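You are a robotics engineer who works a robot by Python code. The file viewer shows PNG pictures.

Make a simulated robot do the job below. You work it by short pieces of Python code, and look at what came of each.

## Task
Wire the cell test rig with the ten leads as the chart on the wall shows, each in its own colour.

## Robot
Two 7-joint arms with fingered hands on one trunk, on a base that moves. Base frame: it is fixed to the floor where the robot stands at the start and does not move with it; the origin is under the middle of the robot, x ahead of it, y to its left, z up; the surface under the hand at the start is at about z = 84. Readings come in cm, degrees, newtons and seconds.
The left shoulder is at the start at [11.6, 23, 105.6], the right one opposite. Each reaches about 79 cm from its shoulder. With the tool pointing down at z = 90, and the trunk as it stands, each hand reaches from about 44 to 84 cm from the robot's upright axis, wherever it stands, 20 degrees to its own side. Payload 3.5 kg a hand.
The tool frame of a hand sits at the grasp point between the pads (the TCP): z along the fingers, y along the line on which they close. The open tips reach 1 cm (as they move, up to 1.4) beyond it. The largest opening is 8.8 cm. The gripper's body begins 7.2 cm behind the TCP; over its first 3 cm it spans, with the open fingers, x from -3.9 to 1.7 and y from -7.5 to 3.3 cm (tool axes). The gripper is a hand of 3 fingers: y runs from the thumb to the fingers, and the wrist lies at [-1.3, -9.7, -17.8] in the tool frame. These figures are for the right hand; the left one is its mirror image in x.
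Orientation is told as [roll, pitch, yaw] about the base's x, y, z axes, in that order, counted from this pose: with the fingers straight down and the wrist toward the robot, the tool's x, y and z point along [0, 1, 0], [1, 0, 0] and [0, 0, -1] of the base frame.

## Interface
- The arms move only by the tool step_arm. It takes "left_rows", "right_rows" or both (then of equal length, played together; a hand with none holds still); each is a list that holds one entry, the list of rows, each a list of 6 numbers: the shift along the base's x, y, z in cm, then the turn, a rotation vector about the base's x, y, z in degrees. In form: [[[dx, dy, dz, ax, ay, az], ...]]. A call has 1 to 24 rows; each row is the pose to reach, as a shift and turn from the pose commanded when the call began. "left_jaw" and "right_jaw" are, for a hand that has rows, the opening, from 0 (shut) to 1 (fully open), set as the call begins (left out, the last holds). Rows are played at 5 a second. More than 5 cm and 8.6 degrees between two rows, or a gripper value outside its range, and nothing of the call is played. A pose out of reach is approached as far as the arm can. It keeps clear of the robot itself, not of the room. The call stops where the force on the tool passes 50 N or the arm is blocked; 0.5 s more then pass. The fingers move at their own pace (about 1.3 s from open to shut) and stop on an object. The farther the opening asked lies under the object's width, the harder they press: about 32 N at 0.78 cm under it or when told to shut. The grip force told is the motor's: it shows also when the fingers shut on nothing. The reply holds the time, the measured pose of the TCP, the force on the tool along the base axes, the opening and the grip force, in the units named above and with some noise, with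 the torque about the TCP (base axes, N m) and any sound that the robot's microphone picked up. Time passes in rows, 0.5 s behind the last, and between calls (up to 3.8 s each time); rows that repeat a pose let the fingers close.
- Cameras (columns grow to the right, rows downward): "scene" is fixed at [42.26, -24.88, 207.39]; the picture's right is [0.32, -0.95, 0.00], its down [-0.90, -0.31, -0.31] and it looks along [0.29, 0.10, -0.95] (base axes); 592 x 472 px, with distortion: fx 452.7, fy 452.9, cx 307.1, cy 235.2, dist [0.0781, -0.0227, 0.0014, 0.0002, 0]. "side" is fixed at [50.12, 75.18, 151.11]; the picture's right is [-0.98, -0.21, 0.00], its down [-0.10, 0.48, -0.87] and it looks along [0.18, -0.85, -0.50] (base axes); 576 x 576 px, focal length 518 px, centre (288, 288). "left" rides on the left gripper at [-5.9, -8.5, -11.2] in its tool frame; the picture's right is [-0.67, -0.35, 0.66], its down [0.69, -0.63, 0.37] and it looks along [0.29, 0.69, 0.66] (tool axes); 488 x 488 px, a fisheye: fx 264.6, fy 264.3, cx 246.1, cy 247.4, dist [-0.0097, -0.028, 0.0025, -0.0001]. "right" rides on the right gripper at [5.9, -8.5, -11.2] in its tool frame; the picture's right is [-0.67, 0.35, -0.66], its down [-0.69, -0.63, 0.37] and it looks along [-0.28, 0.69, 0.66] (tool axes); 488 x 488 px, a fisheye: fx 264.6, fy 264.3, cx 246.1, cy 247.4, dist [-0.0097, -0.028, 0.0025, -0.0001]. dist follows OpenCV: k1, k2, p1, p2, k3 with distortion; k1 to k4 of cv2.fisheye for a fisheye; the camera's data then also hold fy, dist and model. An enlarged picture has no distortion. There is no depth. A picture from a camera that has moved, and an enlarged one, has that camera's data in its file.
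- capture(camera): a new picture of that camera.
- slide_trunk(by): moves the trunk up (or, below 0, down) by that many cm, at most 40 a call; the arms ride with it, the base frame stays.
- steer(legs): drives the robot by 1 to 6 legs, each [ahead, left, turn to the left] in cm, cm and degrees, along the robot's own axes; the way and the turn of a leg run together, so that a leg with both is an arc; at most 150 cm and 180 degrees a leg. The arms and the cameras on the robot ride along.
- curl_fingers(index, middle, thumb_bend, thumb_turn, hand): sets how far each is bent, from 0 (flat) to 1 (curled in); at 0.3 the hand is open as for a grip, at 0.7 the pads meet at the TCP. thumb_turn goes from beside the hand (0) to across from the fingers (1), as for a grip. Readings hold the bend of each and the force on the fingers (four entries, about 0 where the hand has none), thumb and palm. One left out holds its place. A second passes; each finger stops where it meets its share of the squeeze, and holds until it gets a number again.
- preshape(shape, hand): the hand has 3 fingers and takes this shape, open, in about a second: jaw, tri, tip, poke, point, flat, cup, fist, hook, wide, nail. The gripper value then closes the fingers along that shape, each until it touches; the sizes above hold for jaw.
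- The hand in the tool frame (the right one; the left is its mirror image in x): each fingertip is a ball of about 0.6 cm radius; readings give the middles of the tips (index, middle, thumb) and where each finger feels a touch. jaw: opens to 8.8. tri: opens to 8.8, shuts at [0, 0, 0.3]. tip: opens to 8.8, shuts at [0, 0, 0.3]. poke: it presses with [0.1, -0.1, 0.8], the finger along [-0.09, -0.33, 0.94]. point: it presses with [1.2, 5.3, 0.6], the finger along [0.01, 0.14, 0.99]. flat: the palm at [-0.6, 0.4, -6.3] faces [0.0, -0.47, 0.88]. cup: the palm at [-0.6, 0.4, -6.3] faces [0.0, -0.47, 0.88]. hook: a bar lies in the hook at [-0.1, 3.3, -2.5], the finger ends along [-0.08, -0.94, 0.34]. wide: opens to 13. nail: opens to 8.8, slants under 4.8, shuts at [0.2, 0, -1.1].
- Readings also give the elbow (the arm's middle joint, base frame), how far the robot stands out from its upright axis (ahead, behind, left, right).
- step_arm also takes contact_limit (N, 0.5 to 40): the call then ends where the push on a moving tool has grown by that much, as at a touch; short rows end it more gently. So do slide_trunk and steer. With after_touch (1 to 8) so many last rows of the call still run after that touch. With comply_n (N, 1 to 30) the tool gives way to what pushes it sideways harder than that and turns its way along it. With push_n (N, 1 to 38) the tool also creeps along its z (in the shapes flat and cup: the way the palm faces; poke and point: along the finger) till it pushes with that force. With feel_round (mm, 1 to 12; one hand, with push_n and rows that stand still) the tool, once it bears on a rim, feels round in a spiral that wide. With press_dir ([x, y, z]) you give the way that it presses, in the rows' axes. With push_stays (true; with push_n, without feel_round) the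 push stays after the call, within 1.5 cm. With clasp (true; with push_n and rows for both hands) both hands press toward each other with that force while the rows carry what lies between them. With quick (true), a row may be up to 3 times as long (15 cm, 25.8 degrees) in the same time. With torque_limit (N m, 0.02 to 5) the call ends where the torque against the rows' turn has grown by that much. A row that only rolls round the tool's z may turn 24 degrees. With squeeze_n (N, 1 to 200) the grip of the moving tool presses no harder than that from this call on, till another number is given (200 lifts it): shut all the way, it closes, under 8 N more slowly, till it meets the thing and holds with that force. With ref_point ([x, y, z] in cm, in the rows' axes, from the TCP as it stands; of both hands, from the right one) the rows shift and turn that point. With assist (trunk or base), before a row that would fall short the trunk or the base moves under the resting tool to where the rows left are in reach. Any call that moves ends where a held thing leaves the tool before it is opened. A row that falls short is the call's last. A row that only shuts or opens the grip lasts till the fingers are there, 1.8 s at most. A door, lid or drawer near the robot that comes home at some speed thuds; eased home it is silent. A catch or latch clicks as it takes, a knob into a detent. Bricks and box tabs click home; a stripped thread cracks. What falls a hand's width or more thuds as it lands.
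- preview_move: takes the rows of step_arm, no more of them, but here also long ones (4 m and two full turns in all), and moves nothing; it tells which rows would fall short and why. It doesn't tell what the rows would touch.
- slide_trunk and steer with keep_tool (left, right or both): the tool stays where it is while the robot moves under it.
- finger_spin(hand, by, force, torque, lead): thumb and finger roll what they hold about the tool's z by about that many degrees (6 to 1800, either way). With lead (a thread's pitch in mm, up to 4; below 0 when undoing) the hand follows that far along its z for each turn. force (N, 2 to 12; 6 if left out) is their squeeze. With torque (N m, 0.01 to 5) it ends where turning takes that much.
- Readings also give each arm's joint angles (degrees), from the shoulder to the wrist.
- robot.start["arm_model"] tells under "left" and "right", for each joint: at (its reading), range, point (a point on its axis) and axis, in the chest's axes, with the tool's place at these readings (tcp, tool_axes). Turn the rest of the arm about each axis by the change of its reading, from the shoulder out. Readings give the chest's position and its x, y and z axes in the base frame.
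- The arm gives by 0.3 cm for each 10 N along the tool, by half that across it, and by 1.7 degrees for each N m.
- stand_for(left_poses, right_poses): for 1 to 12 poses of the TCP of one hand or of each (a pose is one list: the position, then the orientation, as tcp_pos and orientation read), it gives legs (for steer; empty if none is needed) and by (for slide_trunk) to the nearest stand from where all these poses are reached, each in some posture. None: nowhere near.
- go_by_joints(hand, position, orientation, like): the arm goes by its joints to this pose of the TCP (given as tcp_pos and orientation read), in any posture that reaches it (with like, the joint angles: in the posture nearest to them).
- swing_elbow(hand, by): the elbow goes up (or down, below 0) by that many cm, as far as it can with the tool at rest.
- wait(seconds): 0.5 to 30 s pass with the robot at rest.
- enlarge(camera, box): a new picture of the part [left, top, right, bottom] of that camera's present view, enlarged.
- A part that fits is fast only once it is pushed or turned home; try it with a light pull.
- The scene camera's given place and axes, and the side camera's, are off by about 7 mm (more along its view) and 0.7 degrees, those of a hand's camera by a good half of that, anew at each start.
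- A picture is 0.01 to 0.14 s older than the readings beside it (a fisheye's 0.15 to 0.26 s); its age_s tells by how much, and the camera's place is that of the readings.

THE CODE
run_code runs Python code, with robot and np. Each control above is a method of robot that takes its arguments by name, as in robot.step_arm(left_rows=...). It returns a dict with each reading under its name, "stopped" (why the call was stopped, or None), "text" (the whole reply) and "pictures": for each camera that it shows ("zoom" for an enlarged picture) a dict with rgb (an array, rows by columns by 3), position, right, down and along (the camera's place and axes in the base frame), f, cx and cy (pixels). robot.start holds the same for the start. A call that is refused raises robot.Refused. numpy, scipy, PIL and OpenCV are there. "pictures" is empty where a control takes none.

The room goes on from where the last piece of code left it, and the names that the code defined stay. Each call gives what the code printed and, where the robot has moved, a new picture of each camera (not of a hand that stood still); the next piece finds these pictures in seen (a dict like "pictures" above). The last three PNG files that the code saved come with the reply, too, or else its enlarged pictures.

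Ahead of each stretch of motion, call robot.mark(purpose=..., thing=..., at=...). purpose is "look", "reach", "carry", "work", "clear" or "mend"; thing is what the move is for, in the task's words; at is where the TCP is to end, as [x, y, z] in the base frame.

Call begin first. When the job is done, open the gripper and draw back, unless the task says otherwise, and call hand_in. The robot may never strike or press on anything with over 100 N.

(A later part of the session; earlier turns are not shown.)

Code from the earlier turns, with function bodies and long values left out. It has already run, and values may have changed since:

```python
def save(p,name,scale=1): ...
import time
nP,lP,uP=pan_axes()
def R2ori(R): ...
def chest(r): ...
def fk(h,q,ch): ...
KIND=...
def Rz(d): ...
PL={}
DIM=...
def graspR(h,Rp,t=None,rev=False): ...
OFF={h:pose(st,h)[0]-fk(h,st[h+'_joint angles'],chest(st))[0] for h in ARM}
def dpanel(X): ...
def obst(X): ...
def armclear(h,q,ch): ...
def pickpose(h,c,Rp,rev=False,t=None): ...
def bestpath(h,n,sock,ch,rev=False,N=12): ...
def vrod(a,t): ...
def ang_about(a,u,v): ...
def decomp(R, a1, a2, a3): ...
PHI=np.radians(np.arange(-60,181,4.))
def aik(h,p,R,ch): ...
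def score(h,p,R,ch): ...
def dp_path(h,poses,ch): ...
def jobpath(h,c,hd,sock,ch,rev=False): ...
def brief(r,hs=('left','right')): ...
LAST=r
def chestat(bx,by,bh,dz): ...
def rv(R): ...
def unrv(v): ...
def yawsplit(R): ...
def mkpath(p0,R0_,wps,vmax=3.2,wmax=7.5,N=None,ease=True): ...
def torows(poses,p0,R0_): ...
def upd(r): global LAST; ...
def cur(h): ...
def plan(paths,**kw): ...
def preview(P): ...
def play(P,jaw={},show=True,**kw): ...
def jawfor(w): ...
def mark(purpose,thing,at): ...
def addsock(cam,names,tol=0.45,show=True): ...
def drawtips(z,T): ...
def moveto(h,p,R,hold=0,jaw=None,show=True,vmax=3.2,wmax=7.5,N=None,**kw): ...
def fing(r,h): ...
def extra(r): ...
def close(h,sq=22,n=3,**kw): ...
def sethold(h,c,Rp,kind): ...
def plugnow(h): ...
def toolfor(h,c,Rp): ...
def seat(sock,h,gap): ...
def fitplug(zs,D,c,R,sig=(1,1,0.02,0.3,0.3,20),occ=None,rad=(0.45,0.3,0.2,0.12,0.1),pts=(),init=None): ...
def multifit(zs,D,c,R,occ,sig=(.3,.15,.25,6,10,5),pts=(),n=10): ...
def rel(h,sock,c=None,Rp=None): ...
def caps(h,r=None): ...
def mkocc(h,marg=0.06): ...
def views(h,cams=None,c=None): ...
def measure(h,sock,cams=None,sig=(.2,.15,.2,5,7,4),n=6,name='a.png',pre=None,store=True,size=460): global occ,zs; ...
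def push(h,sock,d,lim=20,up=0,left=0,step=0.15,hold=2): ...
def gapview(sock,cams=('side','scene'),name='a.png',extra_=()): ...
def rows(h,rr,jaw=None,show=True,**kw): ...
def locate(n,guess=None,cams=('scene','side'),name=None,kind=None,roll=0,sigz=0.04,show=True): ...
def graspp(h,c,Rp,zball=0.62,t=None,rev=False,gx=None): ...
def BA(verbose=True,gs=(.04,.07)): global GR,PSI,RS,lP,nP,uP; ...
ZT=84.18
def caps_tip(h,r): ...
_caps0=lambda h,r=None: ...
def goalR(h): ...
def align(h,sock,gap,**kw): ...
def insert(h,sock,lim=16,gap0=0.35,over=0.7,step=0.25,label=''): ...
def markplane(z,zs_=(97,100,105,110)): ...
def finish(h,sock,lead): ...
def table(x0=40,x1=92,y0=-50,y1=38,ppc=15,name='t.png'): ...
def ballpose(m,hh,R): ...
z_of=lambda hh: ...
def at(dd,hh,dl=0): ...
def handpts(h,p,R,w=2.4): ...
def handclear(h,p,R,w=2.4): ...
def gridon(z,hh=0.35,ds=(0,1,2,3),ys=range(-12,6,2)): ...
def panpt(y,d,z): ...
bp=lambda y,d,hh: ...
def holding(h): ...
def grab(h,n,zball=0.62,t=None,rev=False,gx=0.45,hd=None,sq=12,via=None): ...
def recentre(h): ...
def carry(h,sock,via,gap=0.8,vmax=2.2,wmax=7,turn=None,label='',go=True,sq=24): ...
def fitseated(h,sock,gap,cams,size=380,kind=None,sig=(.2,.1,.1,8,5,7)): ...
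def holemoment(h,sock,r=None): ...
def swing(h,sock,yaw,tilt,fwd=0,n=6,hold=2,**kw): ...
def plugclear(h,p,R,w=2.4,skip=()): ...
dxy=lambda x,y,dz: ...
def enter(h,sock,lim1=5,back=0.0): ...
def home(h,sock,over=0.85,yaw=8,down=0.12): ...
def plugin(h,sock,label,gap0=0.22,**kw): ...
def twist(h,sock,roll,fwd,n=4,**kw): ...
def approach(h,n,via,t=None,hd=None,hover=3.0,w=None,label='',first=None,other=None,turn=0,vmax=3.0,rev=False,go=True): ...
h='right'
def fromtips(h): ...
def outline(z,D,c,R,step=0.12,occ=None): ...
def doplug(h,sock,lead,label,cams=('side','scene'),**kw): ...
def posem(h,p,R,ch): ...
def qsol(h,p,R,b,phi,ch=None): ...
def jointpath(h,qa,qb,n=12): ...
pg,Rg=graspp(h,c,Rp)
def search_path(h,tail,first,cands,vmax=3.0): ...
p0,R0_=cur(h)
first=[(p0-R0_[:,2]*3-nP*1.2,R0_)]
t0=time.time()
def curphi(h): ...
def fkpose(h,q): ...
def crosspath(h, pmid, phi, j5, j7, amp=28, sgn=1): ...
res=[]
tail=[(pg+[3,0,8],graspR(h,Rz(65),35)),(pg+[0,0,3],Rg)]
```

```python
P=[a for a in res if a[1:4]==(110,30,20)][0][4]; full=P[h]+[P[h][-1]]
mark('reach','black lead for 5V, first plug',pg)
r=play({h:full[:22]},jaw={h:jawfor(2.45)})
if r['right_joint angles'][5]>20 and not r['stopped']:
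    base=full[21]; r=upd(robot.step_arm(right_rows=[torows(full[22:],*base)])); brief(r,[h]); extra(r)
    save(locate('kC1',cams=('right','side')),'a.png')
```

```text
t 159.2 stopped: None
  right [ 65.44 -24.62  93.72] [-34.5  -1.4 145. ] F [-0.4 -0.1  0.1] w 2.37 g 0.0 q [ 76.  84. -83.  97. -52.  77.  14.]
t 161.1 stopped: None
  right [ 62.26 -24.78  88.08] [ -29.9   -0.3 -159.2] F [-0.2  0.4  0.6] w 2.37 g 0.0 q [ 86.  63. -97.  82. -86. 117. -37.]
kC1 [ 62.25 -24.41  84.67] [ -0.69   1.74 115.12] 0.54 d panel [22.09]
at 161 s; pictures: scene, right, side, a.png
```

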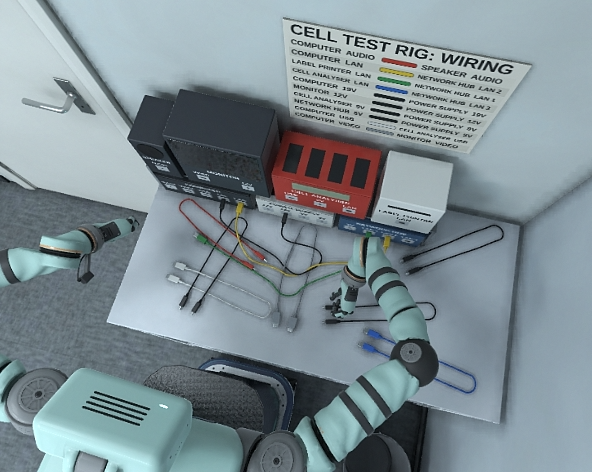

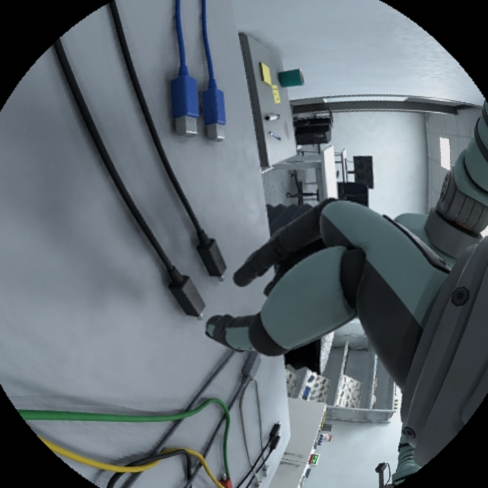

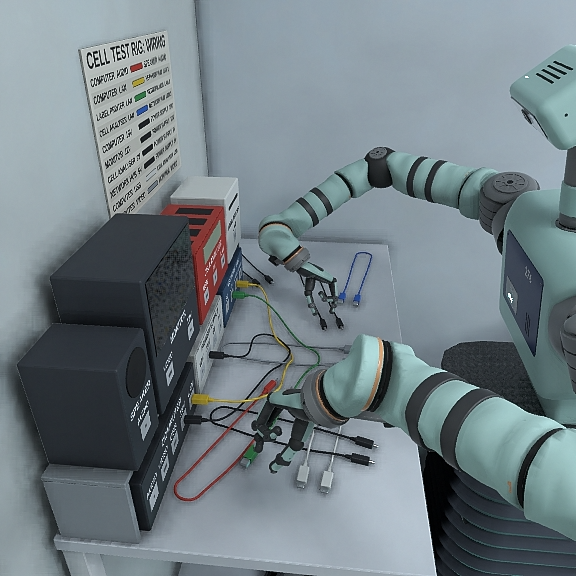

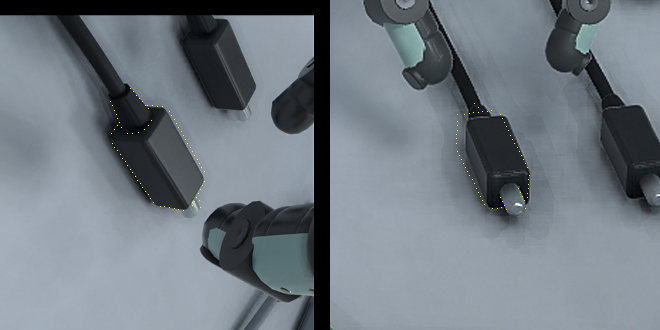

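```python
PL['kC1']=(np.array([62.06,-24.2,84.78]),Rz(111.2))
def take(h,n,**kw):
    if not grab(h,n,**kw):
        ff=LAST[h+'_finger forces']
        if not(ff[0]>1.2 and ff[4]>1.2) or LAST['stopped']: return False
    r=rows(h,[[0,0,0.25],[0,0,0.9]],jaw=0.0,squeeze_n=24,show=False); extra(r); fromtips(h); return holding(h) and not r['stopped']
if take(h,'kC1',zball=0.66):
    p0=cur(h)[0]
    if carry(h,'H_5',[(p0+[1,0.3,3.5],0.04),((71,-23,93),0.6),((78,-22.6,90.5),0.97)],label='black lead to NETWORK HUB 5V'):
        fromtips(h); measure(h,'H_5',cams=['right','side','scene'],size=420,sig=(.3,.15,.2,4,8,5),n=8); table(x0=44,x1=88,y0=-60,y1=0,ppc=16);
```

```text
t 162.8 stopped: None
  right [ 62.23 -24.7   85.13] [ -30.     0.4 -158.6] F [-0.7  0.4  0.1] w 2.37 g 0.1 q [ 83.  61. -97.  80. -86. 114. -38.]
  tips [[-0.01, 1.89, 0.44], [-0.68, -0.31, -3.89], [0.06, -1.88, 0.26]] ff [0.0, 0.0, 0.0, 0.0, 0.0, 0.0] M [0.03, -0.01, 0.01] | base z [84.74 88.84 84.89]
  off by [ 0.04 -0.05 -0.05]
t 164.4 stopped: None
  right [ 62.29 -24.65  85.26] [ -30.     0.4 -158.6] F [ 0.  -0.1  1.1] w 0.83 g 12.2 q [ 83.  61. -97.  80. -86. 114. -38.]
  tips [[0.37, 0.73, 0.31], [-0.67, -0.28, -4.51], [0.02, -0.93, 0.26]] ff [12.0, 0.0, 0.0, 0.0, 10.9, 0.1] M [-0.02, 0.06, -0.03] | base z [84.8  89.5  85.03]
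  holding: True span 1.66 skew x,z [0.35 0.05]
  holding: True span 1.77 skew x,z [0.05 0.01]
22 every row is in reach hand clear 2.8
t 169.6 stopped: None
  right [ 80.7  -22.41  88.58] [-29.9  -0.9  94.7] F [ 0.1  0.2 -0.2] w 0.45 g 24.2 q [ 76.  69. -83.  83. -58.  36.  74.]
  tips [[0.07, 0.84, 0.27], [-0.67, -0.2, -5.0], [0.12, -0.95, 0.16]] ff [23.4, 0.1, 0.0, 0.0, 23.4, 0.1] M [0.01, -0.01, 0.02] | base z [88.32 93.24 88.37]
  holding: True span 1.79 skew x,z [-0.05  0.11]
   fits [(np.float64(0.78), [-0.26, 0.16, 0.17, 0.92, -3.18, 1.77]), (np.float64(0.78), [-0.26, 0.16, 0.17, 1.2, -3.19, 1.82]), (np.float64(0.78), [-0.26, 0.16, 0.17, 0.86, -3.23, 1.77])]
  tip to H_5 (in,left,up) [-0.84  0.13  0.23] plug roll/pitch(down+)/yaw [ 0.01 -3.09 -1.19]
at 170 s; pictures: scene, right, side, a.png, t.png
```

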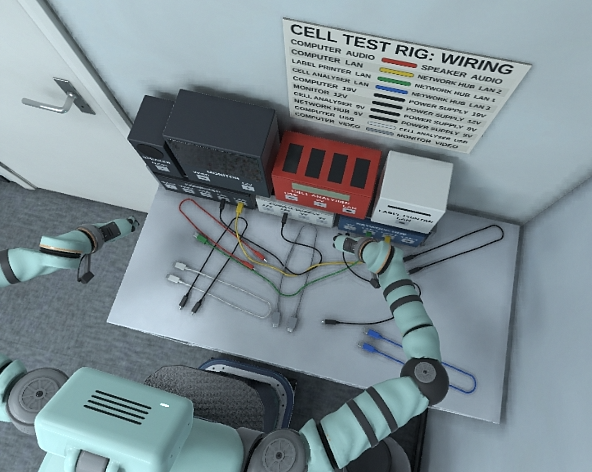

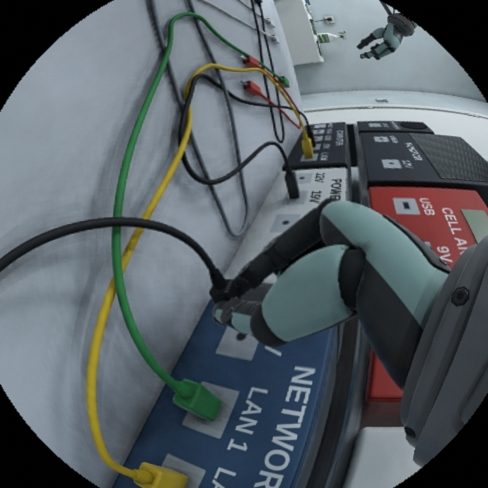

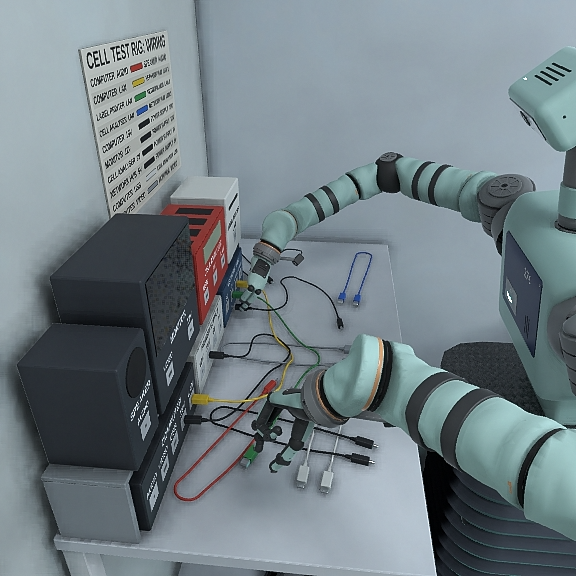

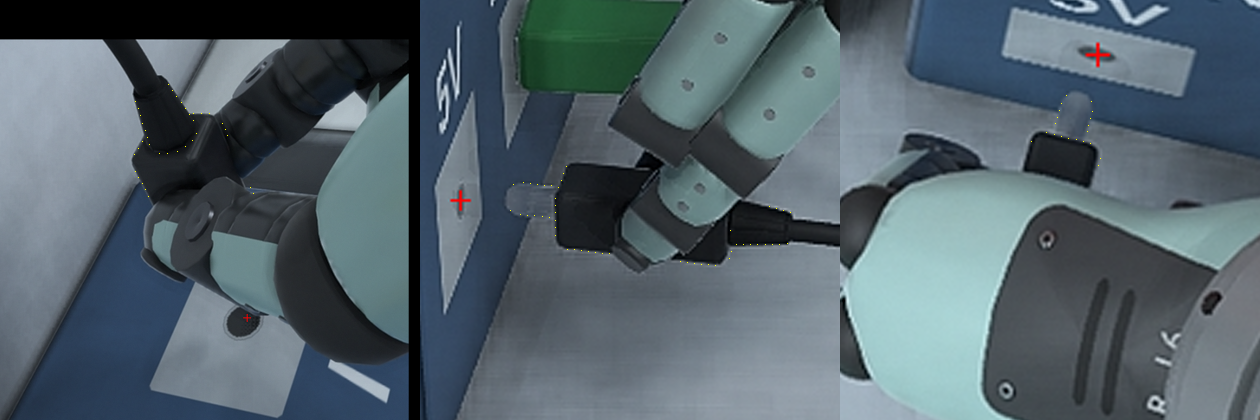

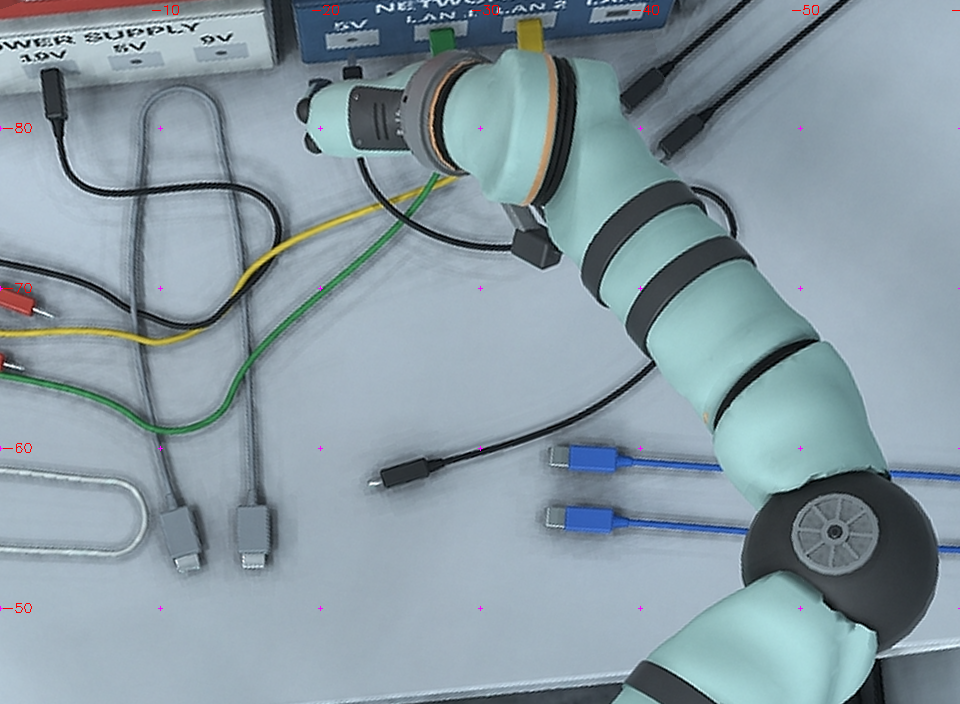

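```python
ok=doplug(h,'H_5','black','black lead into NETWORK HUB 5V',gap0=0.35)
if ok: save(locate('kC2',guess=(58.5,-25.3,106),cams=('scene','side'),sigz=0.02),'b.png')
```

```text
tip to H_5 (in,left,up) [-0.57  0.14  0.13] plug roll/pitch(down+)/yaw [ 0.   -0.29 -0.05]
  tip to H_5 (in,left,up) [ 0.33  0.05 -0.07] plug roll/pitch(down+)/yaw [-0.1  -0.09 -0.04]
  entry F [-2.62 -1.04  0.7 ] stopped in row 7 (right hand): the force on the tool changed by as much as was asked; the commanded pose now lies on the row's line, as far along as the tool got
  tip to H_5 (in,left,up) [ 0.33  0.05 -0.07] plug roll/pitch(down+)/yaw [-0.1  -0.09 -0.04]
t 175.1 stopped: None
  right [ 82.88 -22.41  88.59] [-26.6  -0.9 103.9] F [-16.5   1.2   4.2] w 0.52 g 23.6 q [ 77.  60. -81.  63. -55.  58.  53.]
  > heard: snap
  F in panel axes [-16.3    2.84   4.2 ]
  tips [[0.21, 0.96, 0.42], [-0.67, -0.2, -5.0], [0.37, -0.9, 0.25]] ff [27.1, 0.0, 0.0, 0.0, 23.8, 0.0] M [0.01, 0.06, 0.03] | base z [88.14 93.36 88.19]
  tip to H_5 (in,left,up) [1.28 0.34 0.08] plug roll/pitch(down+)/yaw [0.   0.21 8.06]
  moment at hole [-0.15  4.74 -3.  ]
SNAP
  pull [2.27 2.59 4.  ] moved [-0.4  -0.02 -0.2 ]
t 178.1 stopped: None
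  right [ 82.64 -22.69  88.41] [-26.9  -0.7 103.7] F [ 0.4 -0.7 -0.3] w 2.74 g 0.0 q [ 77.  62. -80.  66. -55.  56.  54.]
kC2 [ 58.37 -25.31  84.77] [ -2.12  -1.22 104.91] 0.66 d panel [26.04]
at 178 s; pictures: scene, right, side, a.png, b.png
```

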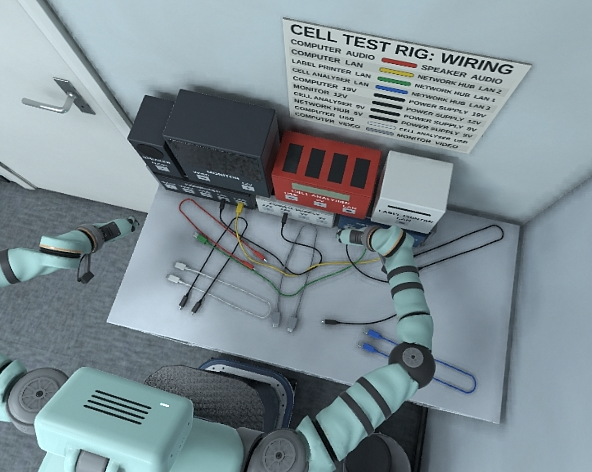

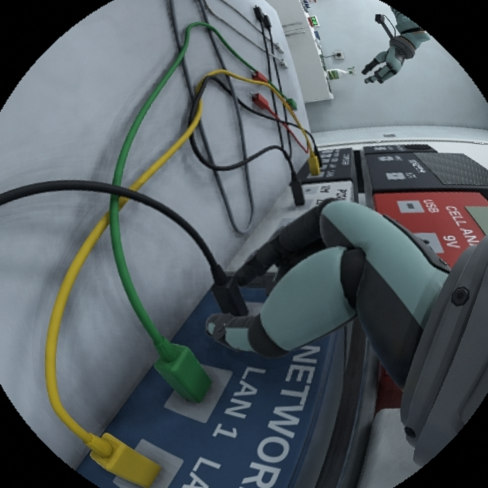

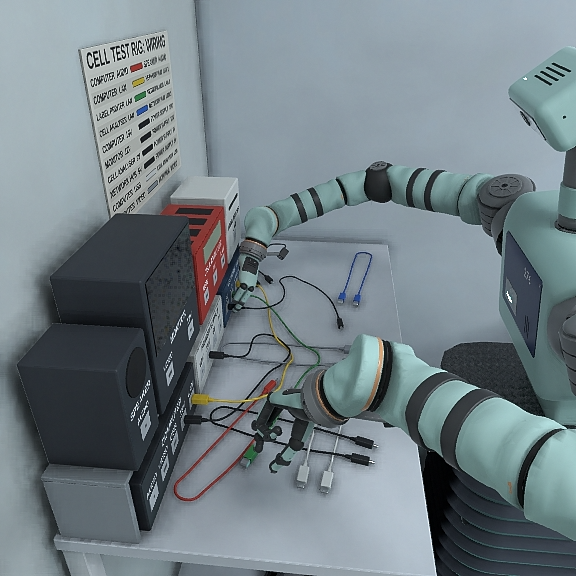

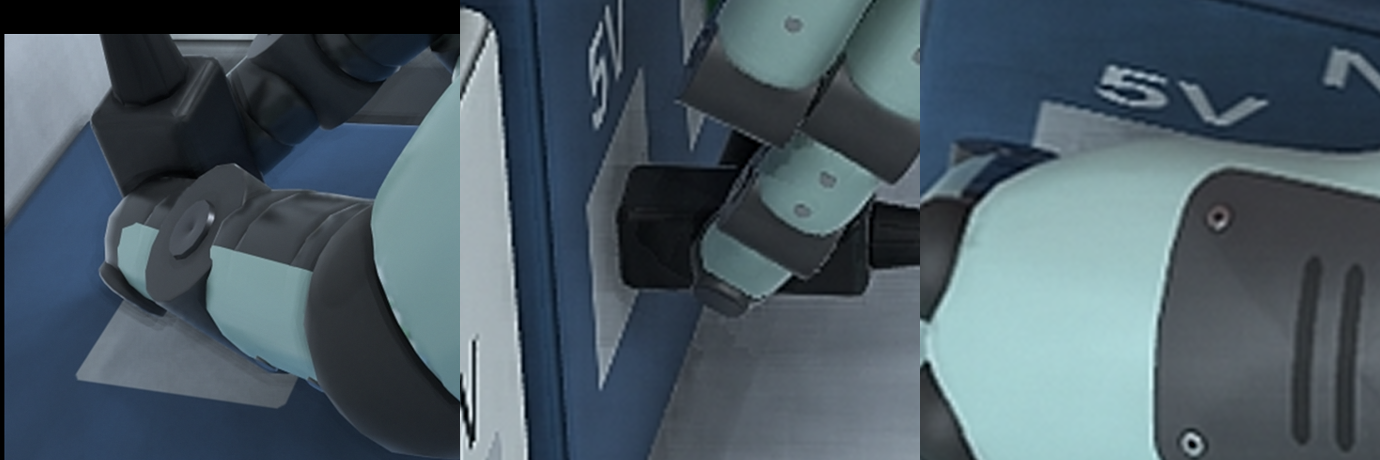

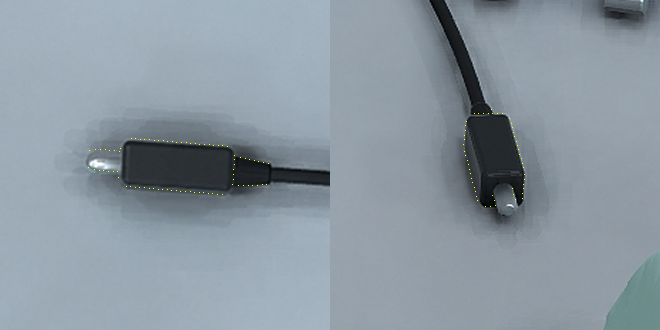

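```python
import time
print(DIM,KIND)
im=table()
```

```text
{'lan': {'w': 1.52, 'h': 1.25, 'L': 1.3, 'tw': 1.2, 'th': 0.8}, 'usb': {'w': 1.6, 'h': 0.9, 'L': 1.0, 'tw': 1.2, 'th': 0.45}, 'vid': {'w': 2.0, 'h': 1.0, 'L': 0.95, 'tw': 1.4, 'th': 0.45}, 'dc': {'w': 1.2, 'h': 1.2, 'L': 0.95, 'tw': 0.55, 'th': 0}, 'aud': {'w': 1.1, 'h': 1.1, 'L': 1.4, 'tw': 0.35, 'th': 0}} {'green': 'lan', 'yellow': 'lan', 'blue': 'lan', 'white': 'usb', 'grey': 'vid', 'red': 'aud', 'kA': 'dc', 'kB': 'dc', 'kC': 'dc', 'kD': 'dc'}
at 178 s; pictures: t.png
```

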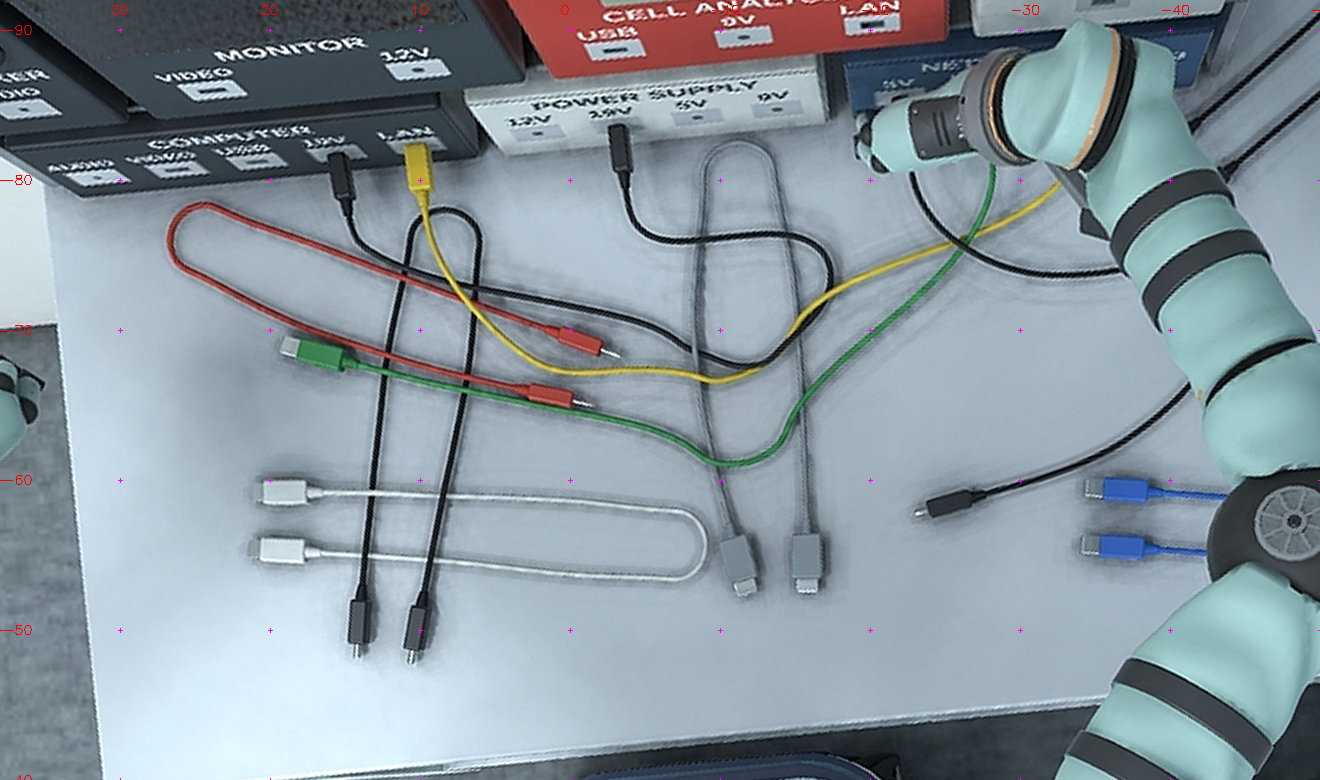

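```python
h='right'
save(locate('kC2'),'b.png')
approach(h,'kC2',via=[((68,-24,94),0.55)],label='black lead (HUB 5V to POWER SUPPLY 5V)',go=False)
brief(LAST)
```

```text
kC2 [ 58.37 -25.32  84.75] [ -2.14  -1.12 104.85] 0.65 d panel [26.04]
17 every row is in reach | clear 5.2 6.3 at grasp 9.6 9.0
every row is in reach
right fingertips at the last pose, as now bent (base frame): [[56.5, -26.2, 84.7], [58.9, -27.1, 88.7], [60.1, -25.3, 84.7]]
t 178.1 stopped: None
  left [ 62.    30.33 100.75] [ 30.2  -0.2 -44.9] F [-0.3 -0.6  0.5] w 2.42 g 0.1 q [ 79.  99. -72. 134.  73. -51.  25.]
  right [ 82.64 -22.69  88.41] [-26.9  -0.7 103.7] F [ 0.4 -0.7 -0.3] w 2.74 g 0.0 q [ 77.  62. -80.  66. -55.  56.  54.]
at 178 s; pictures: scene, side, b.png
```

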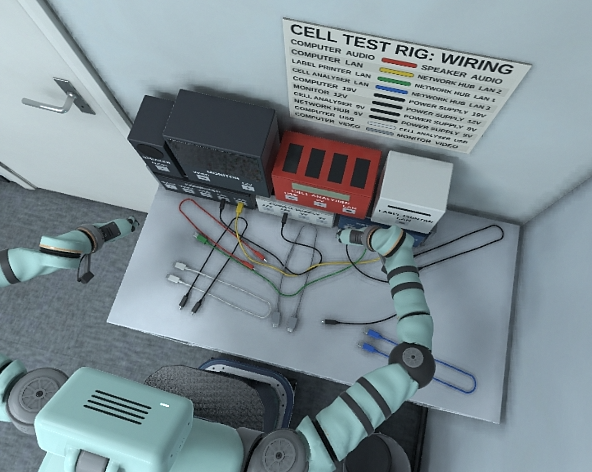

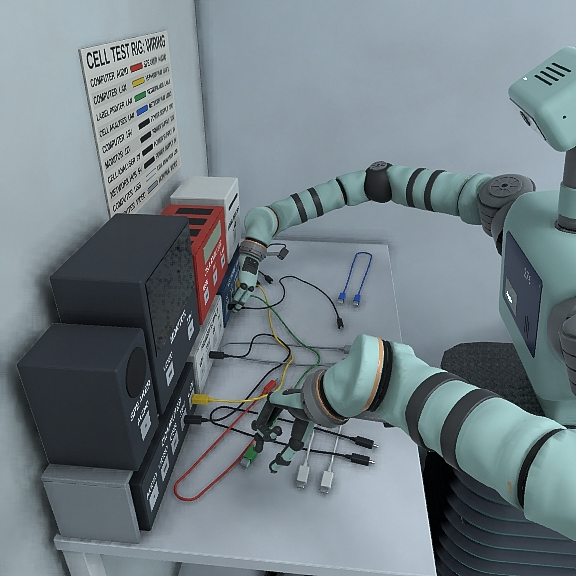

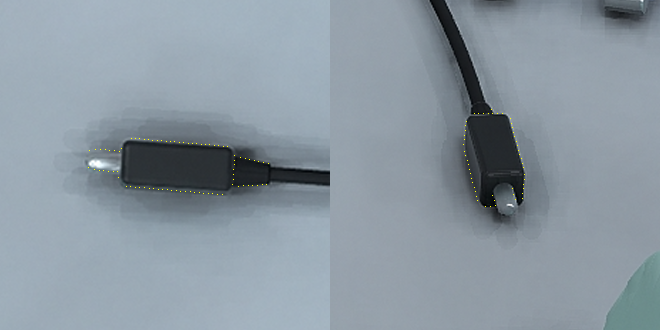

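```python
lab='black lead (NETWORK HUB 5V to POWER SUPPLY 5V)'
if approach(h,'kC2',via=[((68,-24,94),0.55)],label=lab):
    save(locate('kC2'),'b.png')
    print(take(h,'kC2',zball=0.66))
    carry(h,'P_5',via=[((60,-24,91),0.15),((72,-12,92),0.85)],label=lab,go=False)
```

```text
17 every row is in reach | clear 5.2 6.3 at grasp 9.6 9.0
t 182.0 stopped: None
  right [ 58.13 -26.03  87.95] [ -30.    -0.2 -165. ] F [ 0.7  0.4 -0.5] w 2.75 g 0.0 q [ 80.  72. -91.  95. -83. 109. -26.]
kC2 [ 58.36 -25.24  84.77] [ -1.58  -0.62 104.84] 0.49 d panel [26.05]
t 183.6 stopped: None
  right [ 58.58 -25.67  84.96] [ -29.9   -0.2 -165. ] F [0.4 0.6 0.4] w 2.75 g 0.2 q [ 78.  69. -93.  91. -82. 106. -26.]
  tips [[0.03, 1.85, 0.33], [-0.67, -0.29, -3.99], [0.0, -1.81, 0.17]] ff [0.0, 0.0, 0.1, 0.0, 0.1, 0.0] M [-0.03, 0.01, 0.01] | base z [84.67 88.75 84.81]
  off by [-0.07 -0.14  0.12]
  corrected, off by [-0.03 -0.07 -0.06] None
t 186.4 stopped: None
  right [ 58.52 -25.73  85.19] [ -30.1    0.2 -165.5] F [-0.1 -0.5  1.2] w 0.9 g 11.9 q [ 78.  70. -93.  92. -82. 105. -26.]
  tips [[0.36, 0.89, 0.32], [-0.79, -0.28, -4.52], [-0.12, -1.01, 0.19]] ff [10.1, 0.0, 0.0, 0.1, 10.2, 0.0] M [0.01, 0.05, -0.03] | base z [84.73 89.5  85.09]
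  holding: True span 1.9 skew x,z [0.48 0.13]
  holding: True span 1.73 skew x,z [0.12 0.14]
True
21 every row is in reach hand clear 2.8
every row is in reach
right fingertips at the last pose, as now bent (base frame): [[79.1, -8.5, 88.2], [77.3, -10.0, 93.0], [79.3, -10.1, 88.2]]
at 187 s; pictures: scene, right, side, b.png
```

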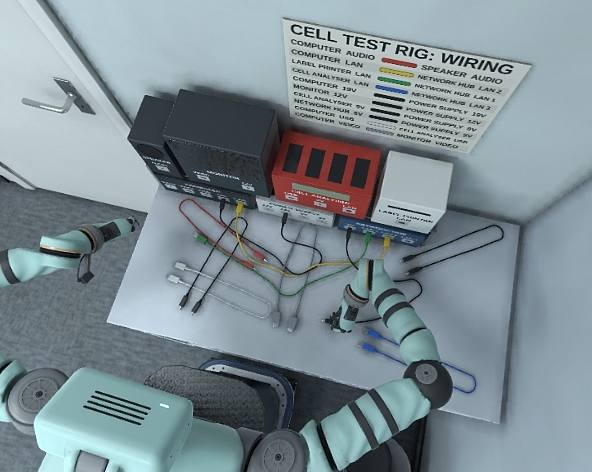

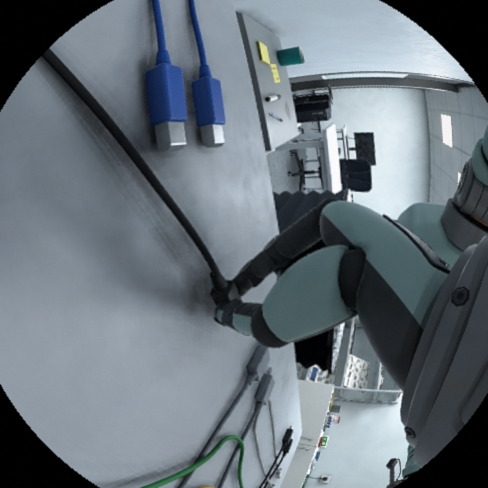

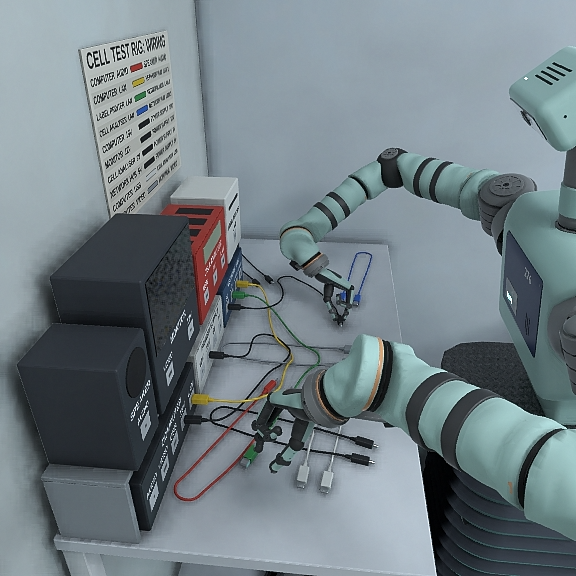

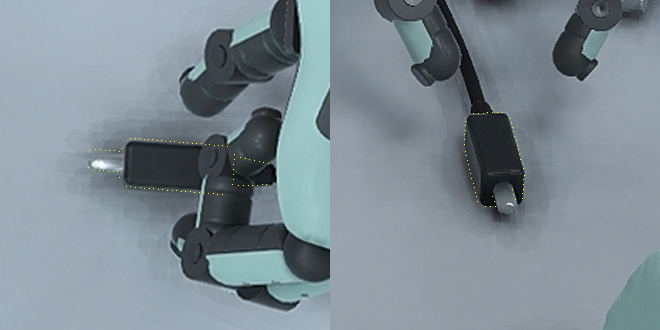

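```python
if carry(h,'P_5',via=[((61,-23,91),0.15),((72.5,-12,92),0.85)],label=lab):
    fromtips(h); measure(h,'P_5',cams=[h,'side','scene'],size=420,sig=(.3,.15,.2,4,8,5),n=8)
```

```text
21 every row is in reach hand clear 2.8
t 191.6 stopped: None
  right [79.31 -9.33 88.46] [-29.6  -4.3  95.1] F [ 0.  -0.9  0.2] w 0.69 g 24.1 q [ 84.  57. -90.  87. -70.  23. 103.]
  tips [[0.12, 0.84, 0.29], [-0.73, -0.25, -4.92], [0.0, -0.89, 0.15]] ff [21.7, 0.0, 0.0, 0.1, 21.7, 0.0] M [-0.02, 0.02, 0.03] | base z [88.21 93.07 88.26]
  holding: True span 1.73 skew x,z [0.12 0.14]
   fits [(np.float64(0.59), [-0.26, 0.06, -0.02, 0.9, -3.85, 0.14]), (np.float64(0.59), [-0.26, 0.06, -0.02, 0.97, -3.84, 0.1]), (np.float64(0.59), [-0.26, 0.06, -0.02, 0.88, -3.87, 0.18])]
  tip to P_5 (in,left,up) [-0.91  0.13  0.  ] plug roll/pitch(down+)/yaw [-0.22 -3.4   0.64]
at 192 s; pictures: scene, right, side, a.png
```

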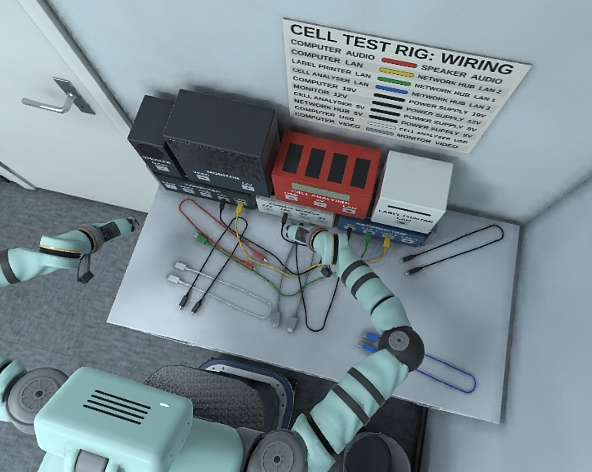

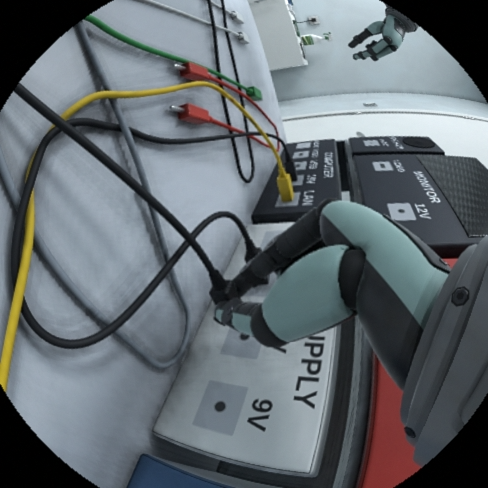

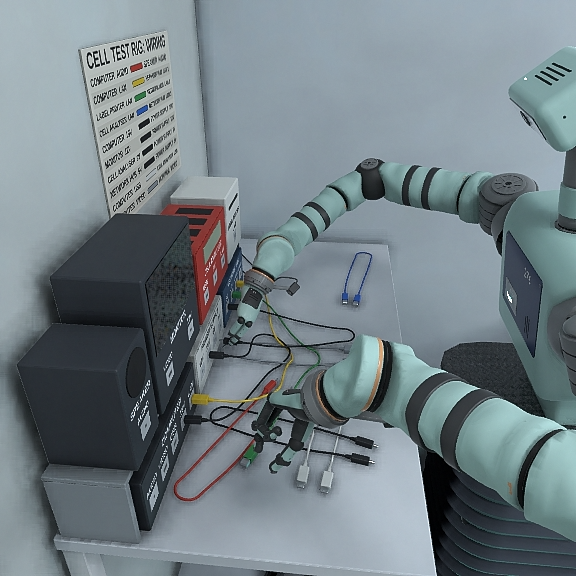

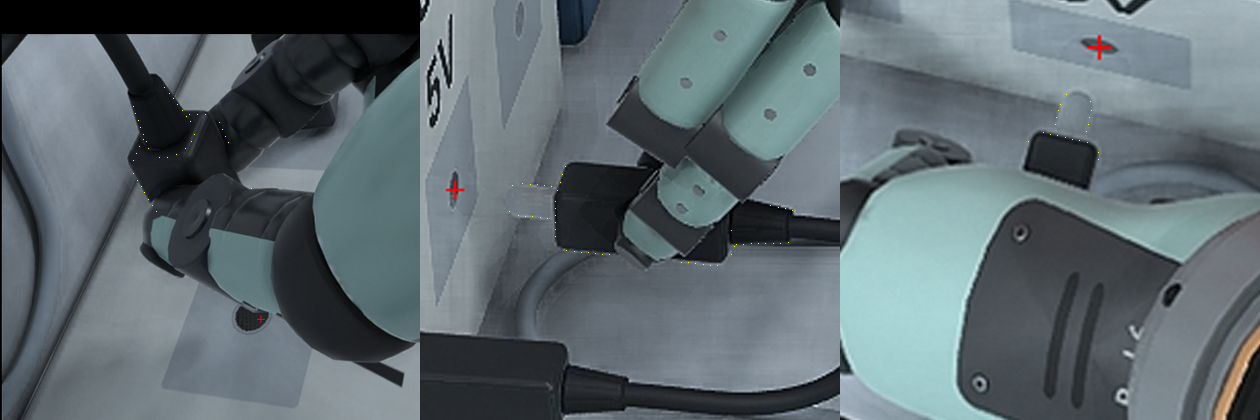

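```python
ok=doplug(h,'P_5','black','black lead into POWER SUPPLY 5V',gap0=0.35)
```

```text
tip to P_5 (in,left,up) [-0.54  0.03  0.04] plug roll/pitch(down+)/yaw [-0.55 -0.3  -0.13]
  tip to P_5 (in,left,up) [ 0.22  0.03 -0.04] plug roll/pitch(down+)/yaw [-0.45 -0.5   0.15]
  entry F [-2.58  0.36 -0.3 ] stopped in row 7 (right hand): the force on the tool changed by as much as was asked; the commanded pose now lies on the row's line, as far along as the tool got
  NOT ENTERED
  tips [[0.12, 0.84, 0.29], [-0.73, -0.25, -4.92], [0.05, -0.9, 0.15]] ff [22.4, 0.0, 0.0, 0.0, 21.9, 0.1] M [-0.03, 0.0, 0.02] | base z [88.3  93.24 88.33]
no snap
at 195 s; pictures: scene, right, side, a.png
```

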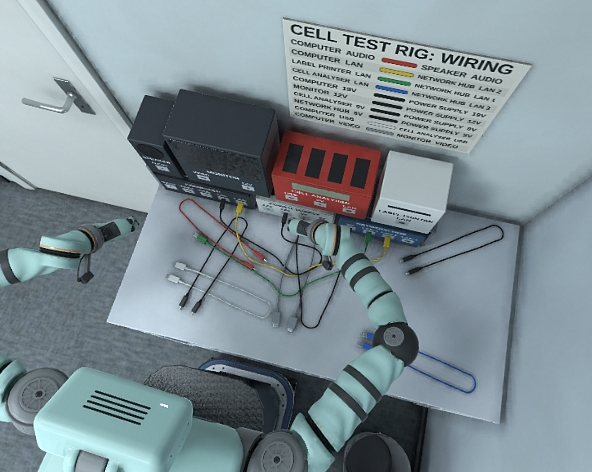

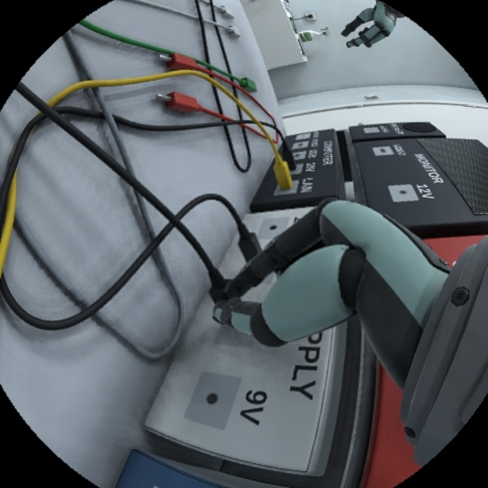

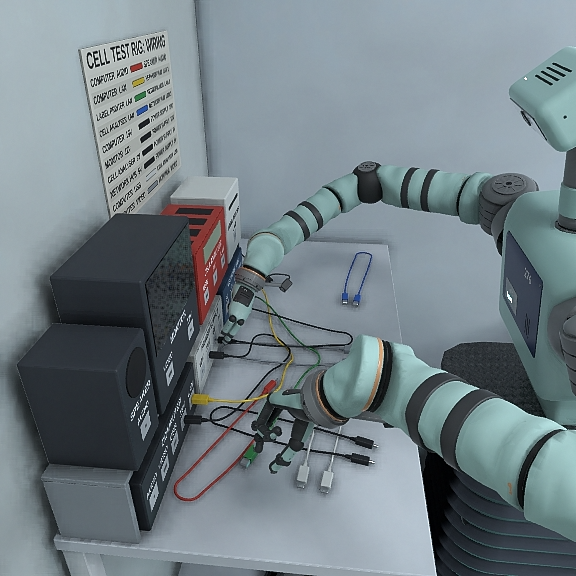

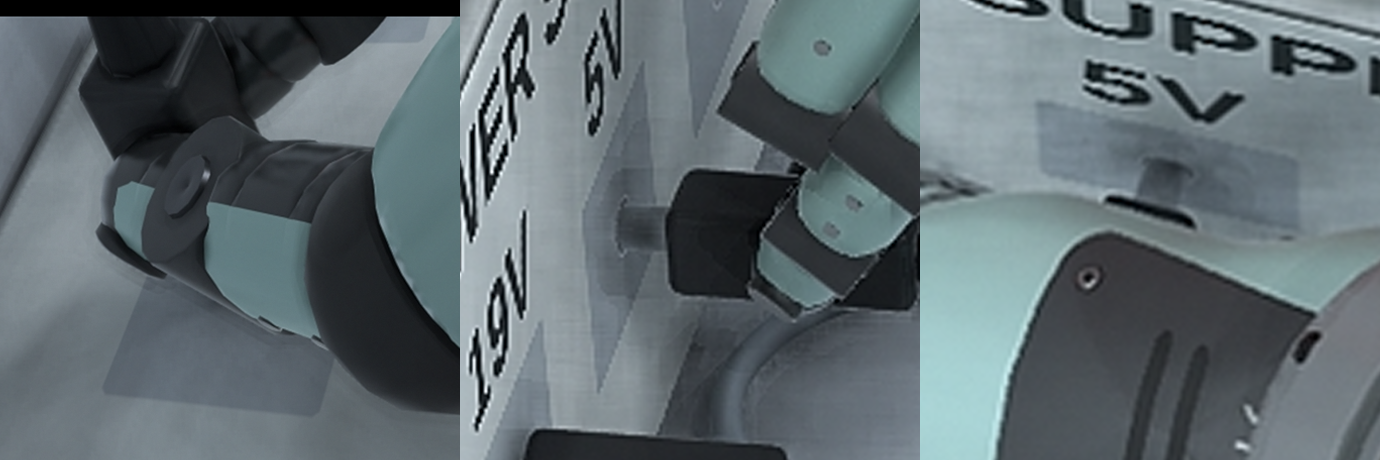

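```python
measure(h,'P_5',cams=[h,'side','scene'],size=420,sig=(.2,.15,.2,4,5,4),n=8,store=False); print(holemoment(h,'P_5'))
```

```text
fits [(np.float64(0.73), [0.1, 0.03, 0.09, 1.16, -0.04, -2.1]), (np.float64(0.73), [0.1, 0.03, 0.09, 1.37, -0.1, -2.03]), (np.float64(0.73), [0.1, 0.03, 0.09, 1.28, -0.04, -2.11])]
  tip to P_5 (in,left,up) [ 0.31 -0.03  0.05] plug roll/pitch(down+)/yaw [ 0.73 -0.53 -1.95]
[-3.12 -1.43  1.07]
at 195 s; pictures: a.png
```

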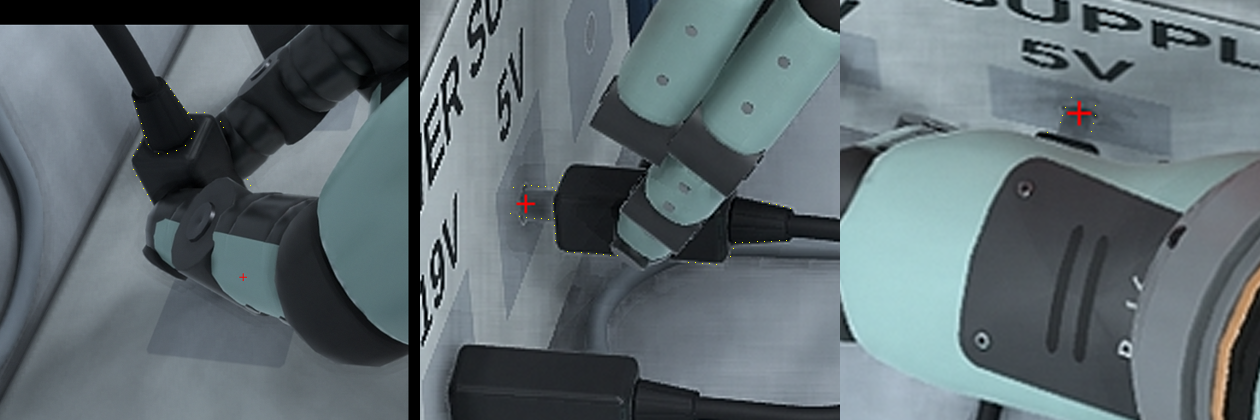

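```python
ok=home(h,'P_5'); print('SNAP' if ok else 'no snap')
save(gapview('P_5',(h,'side','scene')),'a.png')
if ok: finish(h,'P_5','black')
```

```text
tip to P_5 (in,left,up) [ 0.22  0.03 -0.04] plug roll/pitch(down+)/yaw [-0.45 -0.5   0.15]
t 197.1 stopped: None
  right [81.44 -9.32 88.57] [-26.   -4.1 102.3] F [-17.5  -0.8   1.4] w 0.79 g 24.5 q [ 80.  50. -81.  70. -62.  44.  76.]
  > heard: snap
  F in panel axes [-17.49   0.95   1.4 ]
  tips [[0.01, 0.86, 0.29], [-0.73, -0.25, -4.92], [0.37, -0.85, 0.08]] ff [26.0, 0.1, 0.1, 0.0, 24.9, 0.1] M [0.02, 0.06, 0.06] | base z [88.37 93.28 88.28]
  tip to P_5 (in,left,up) [ 1.15  0.27 -0.06] plug roll/pitch(down+)/yaw [-0.34  0.2   8.1 ]
  moment at hole [2.   0.8  2.03]
SNAP
  pull [-0.34  0.64  0.9 ] moved [-0.37  0.02 -0.16]
t 199.6 stopped: None
  right [81.02 -9.35 88.37] [-26.6  -4.  102.1] F [ 1.5 -0.4 -0.1] w 2.52 g 0.0 q [ 80.  52. -82.  73. -62.  42.  79.]
at 200 s; pictures: scene, right, side, a.png
```

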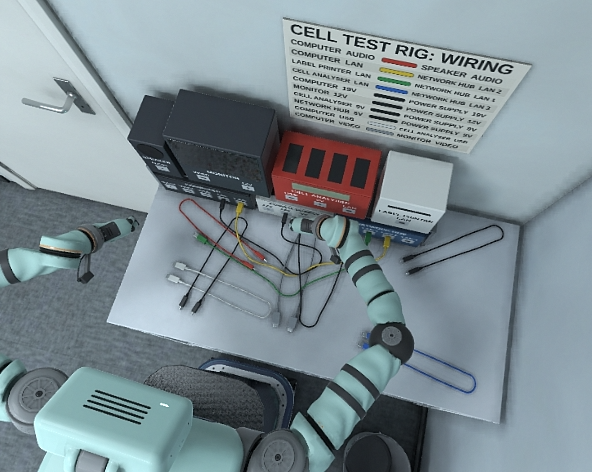

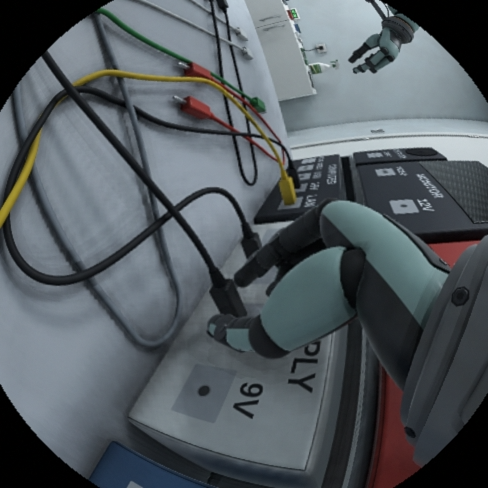

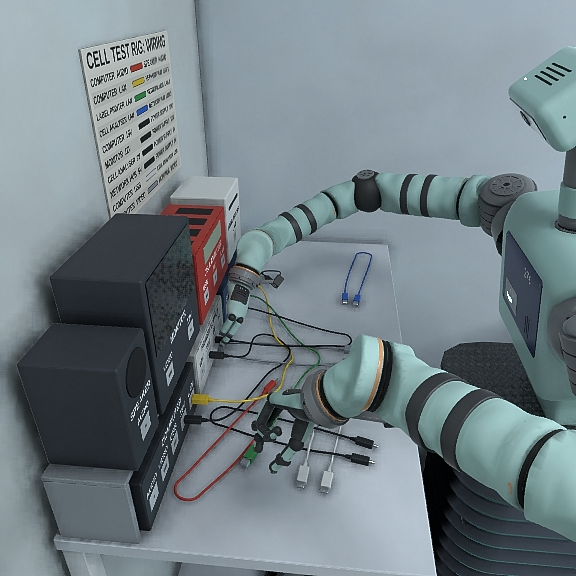

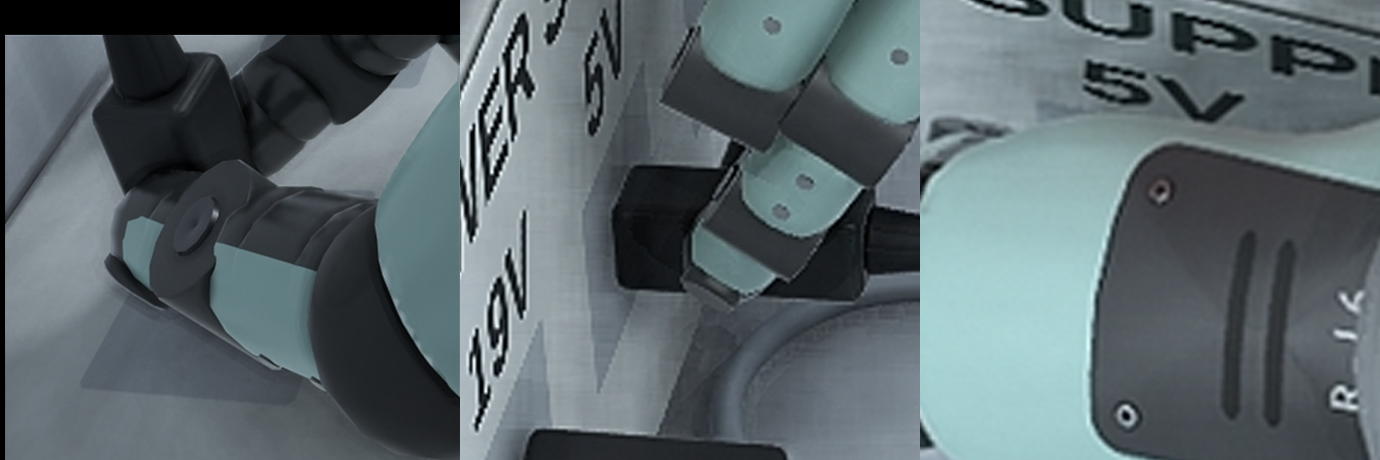

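```python
im=table(x0=42,x1=100,y0=-75,y1=5,ppc=15)
a=locate('kD1'); b=locate('kD2'); save(np.hstack([a,b]),'b.png')
```

```text
kD1 [ 82.26 -40.09  84.78] [ -0.37   0.07 130.7 ] 0.61 d panel [3.74]
kD2 [ 79.4  -42.56  84.75] [ -2.07  -0.04 130.6 ] 0.56 d panel [6.84]
at 200 s; pictures: t.png, b.png
```

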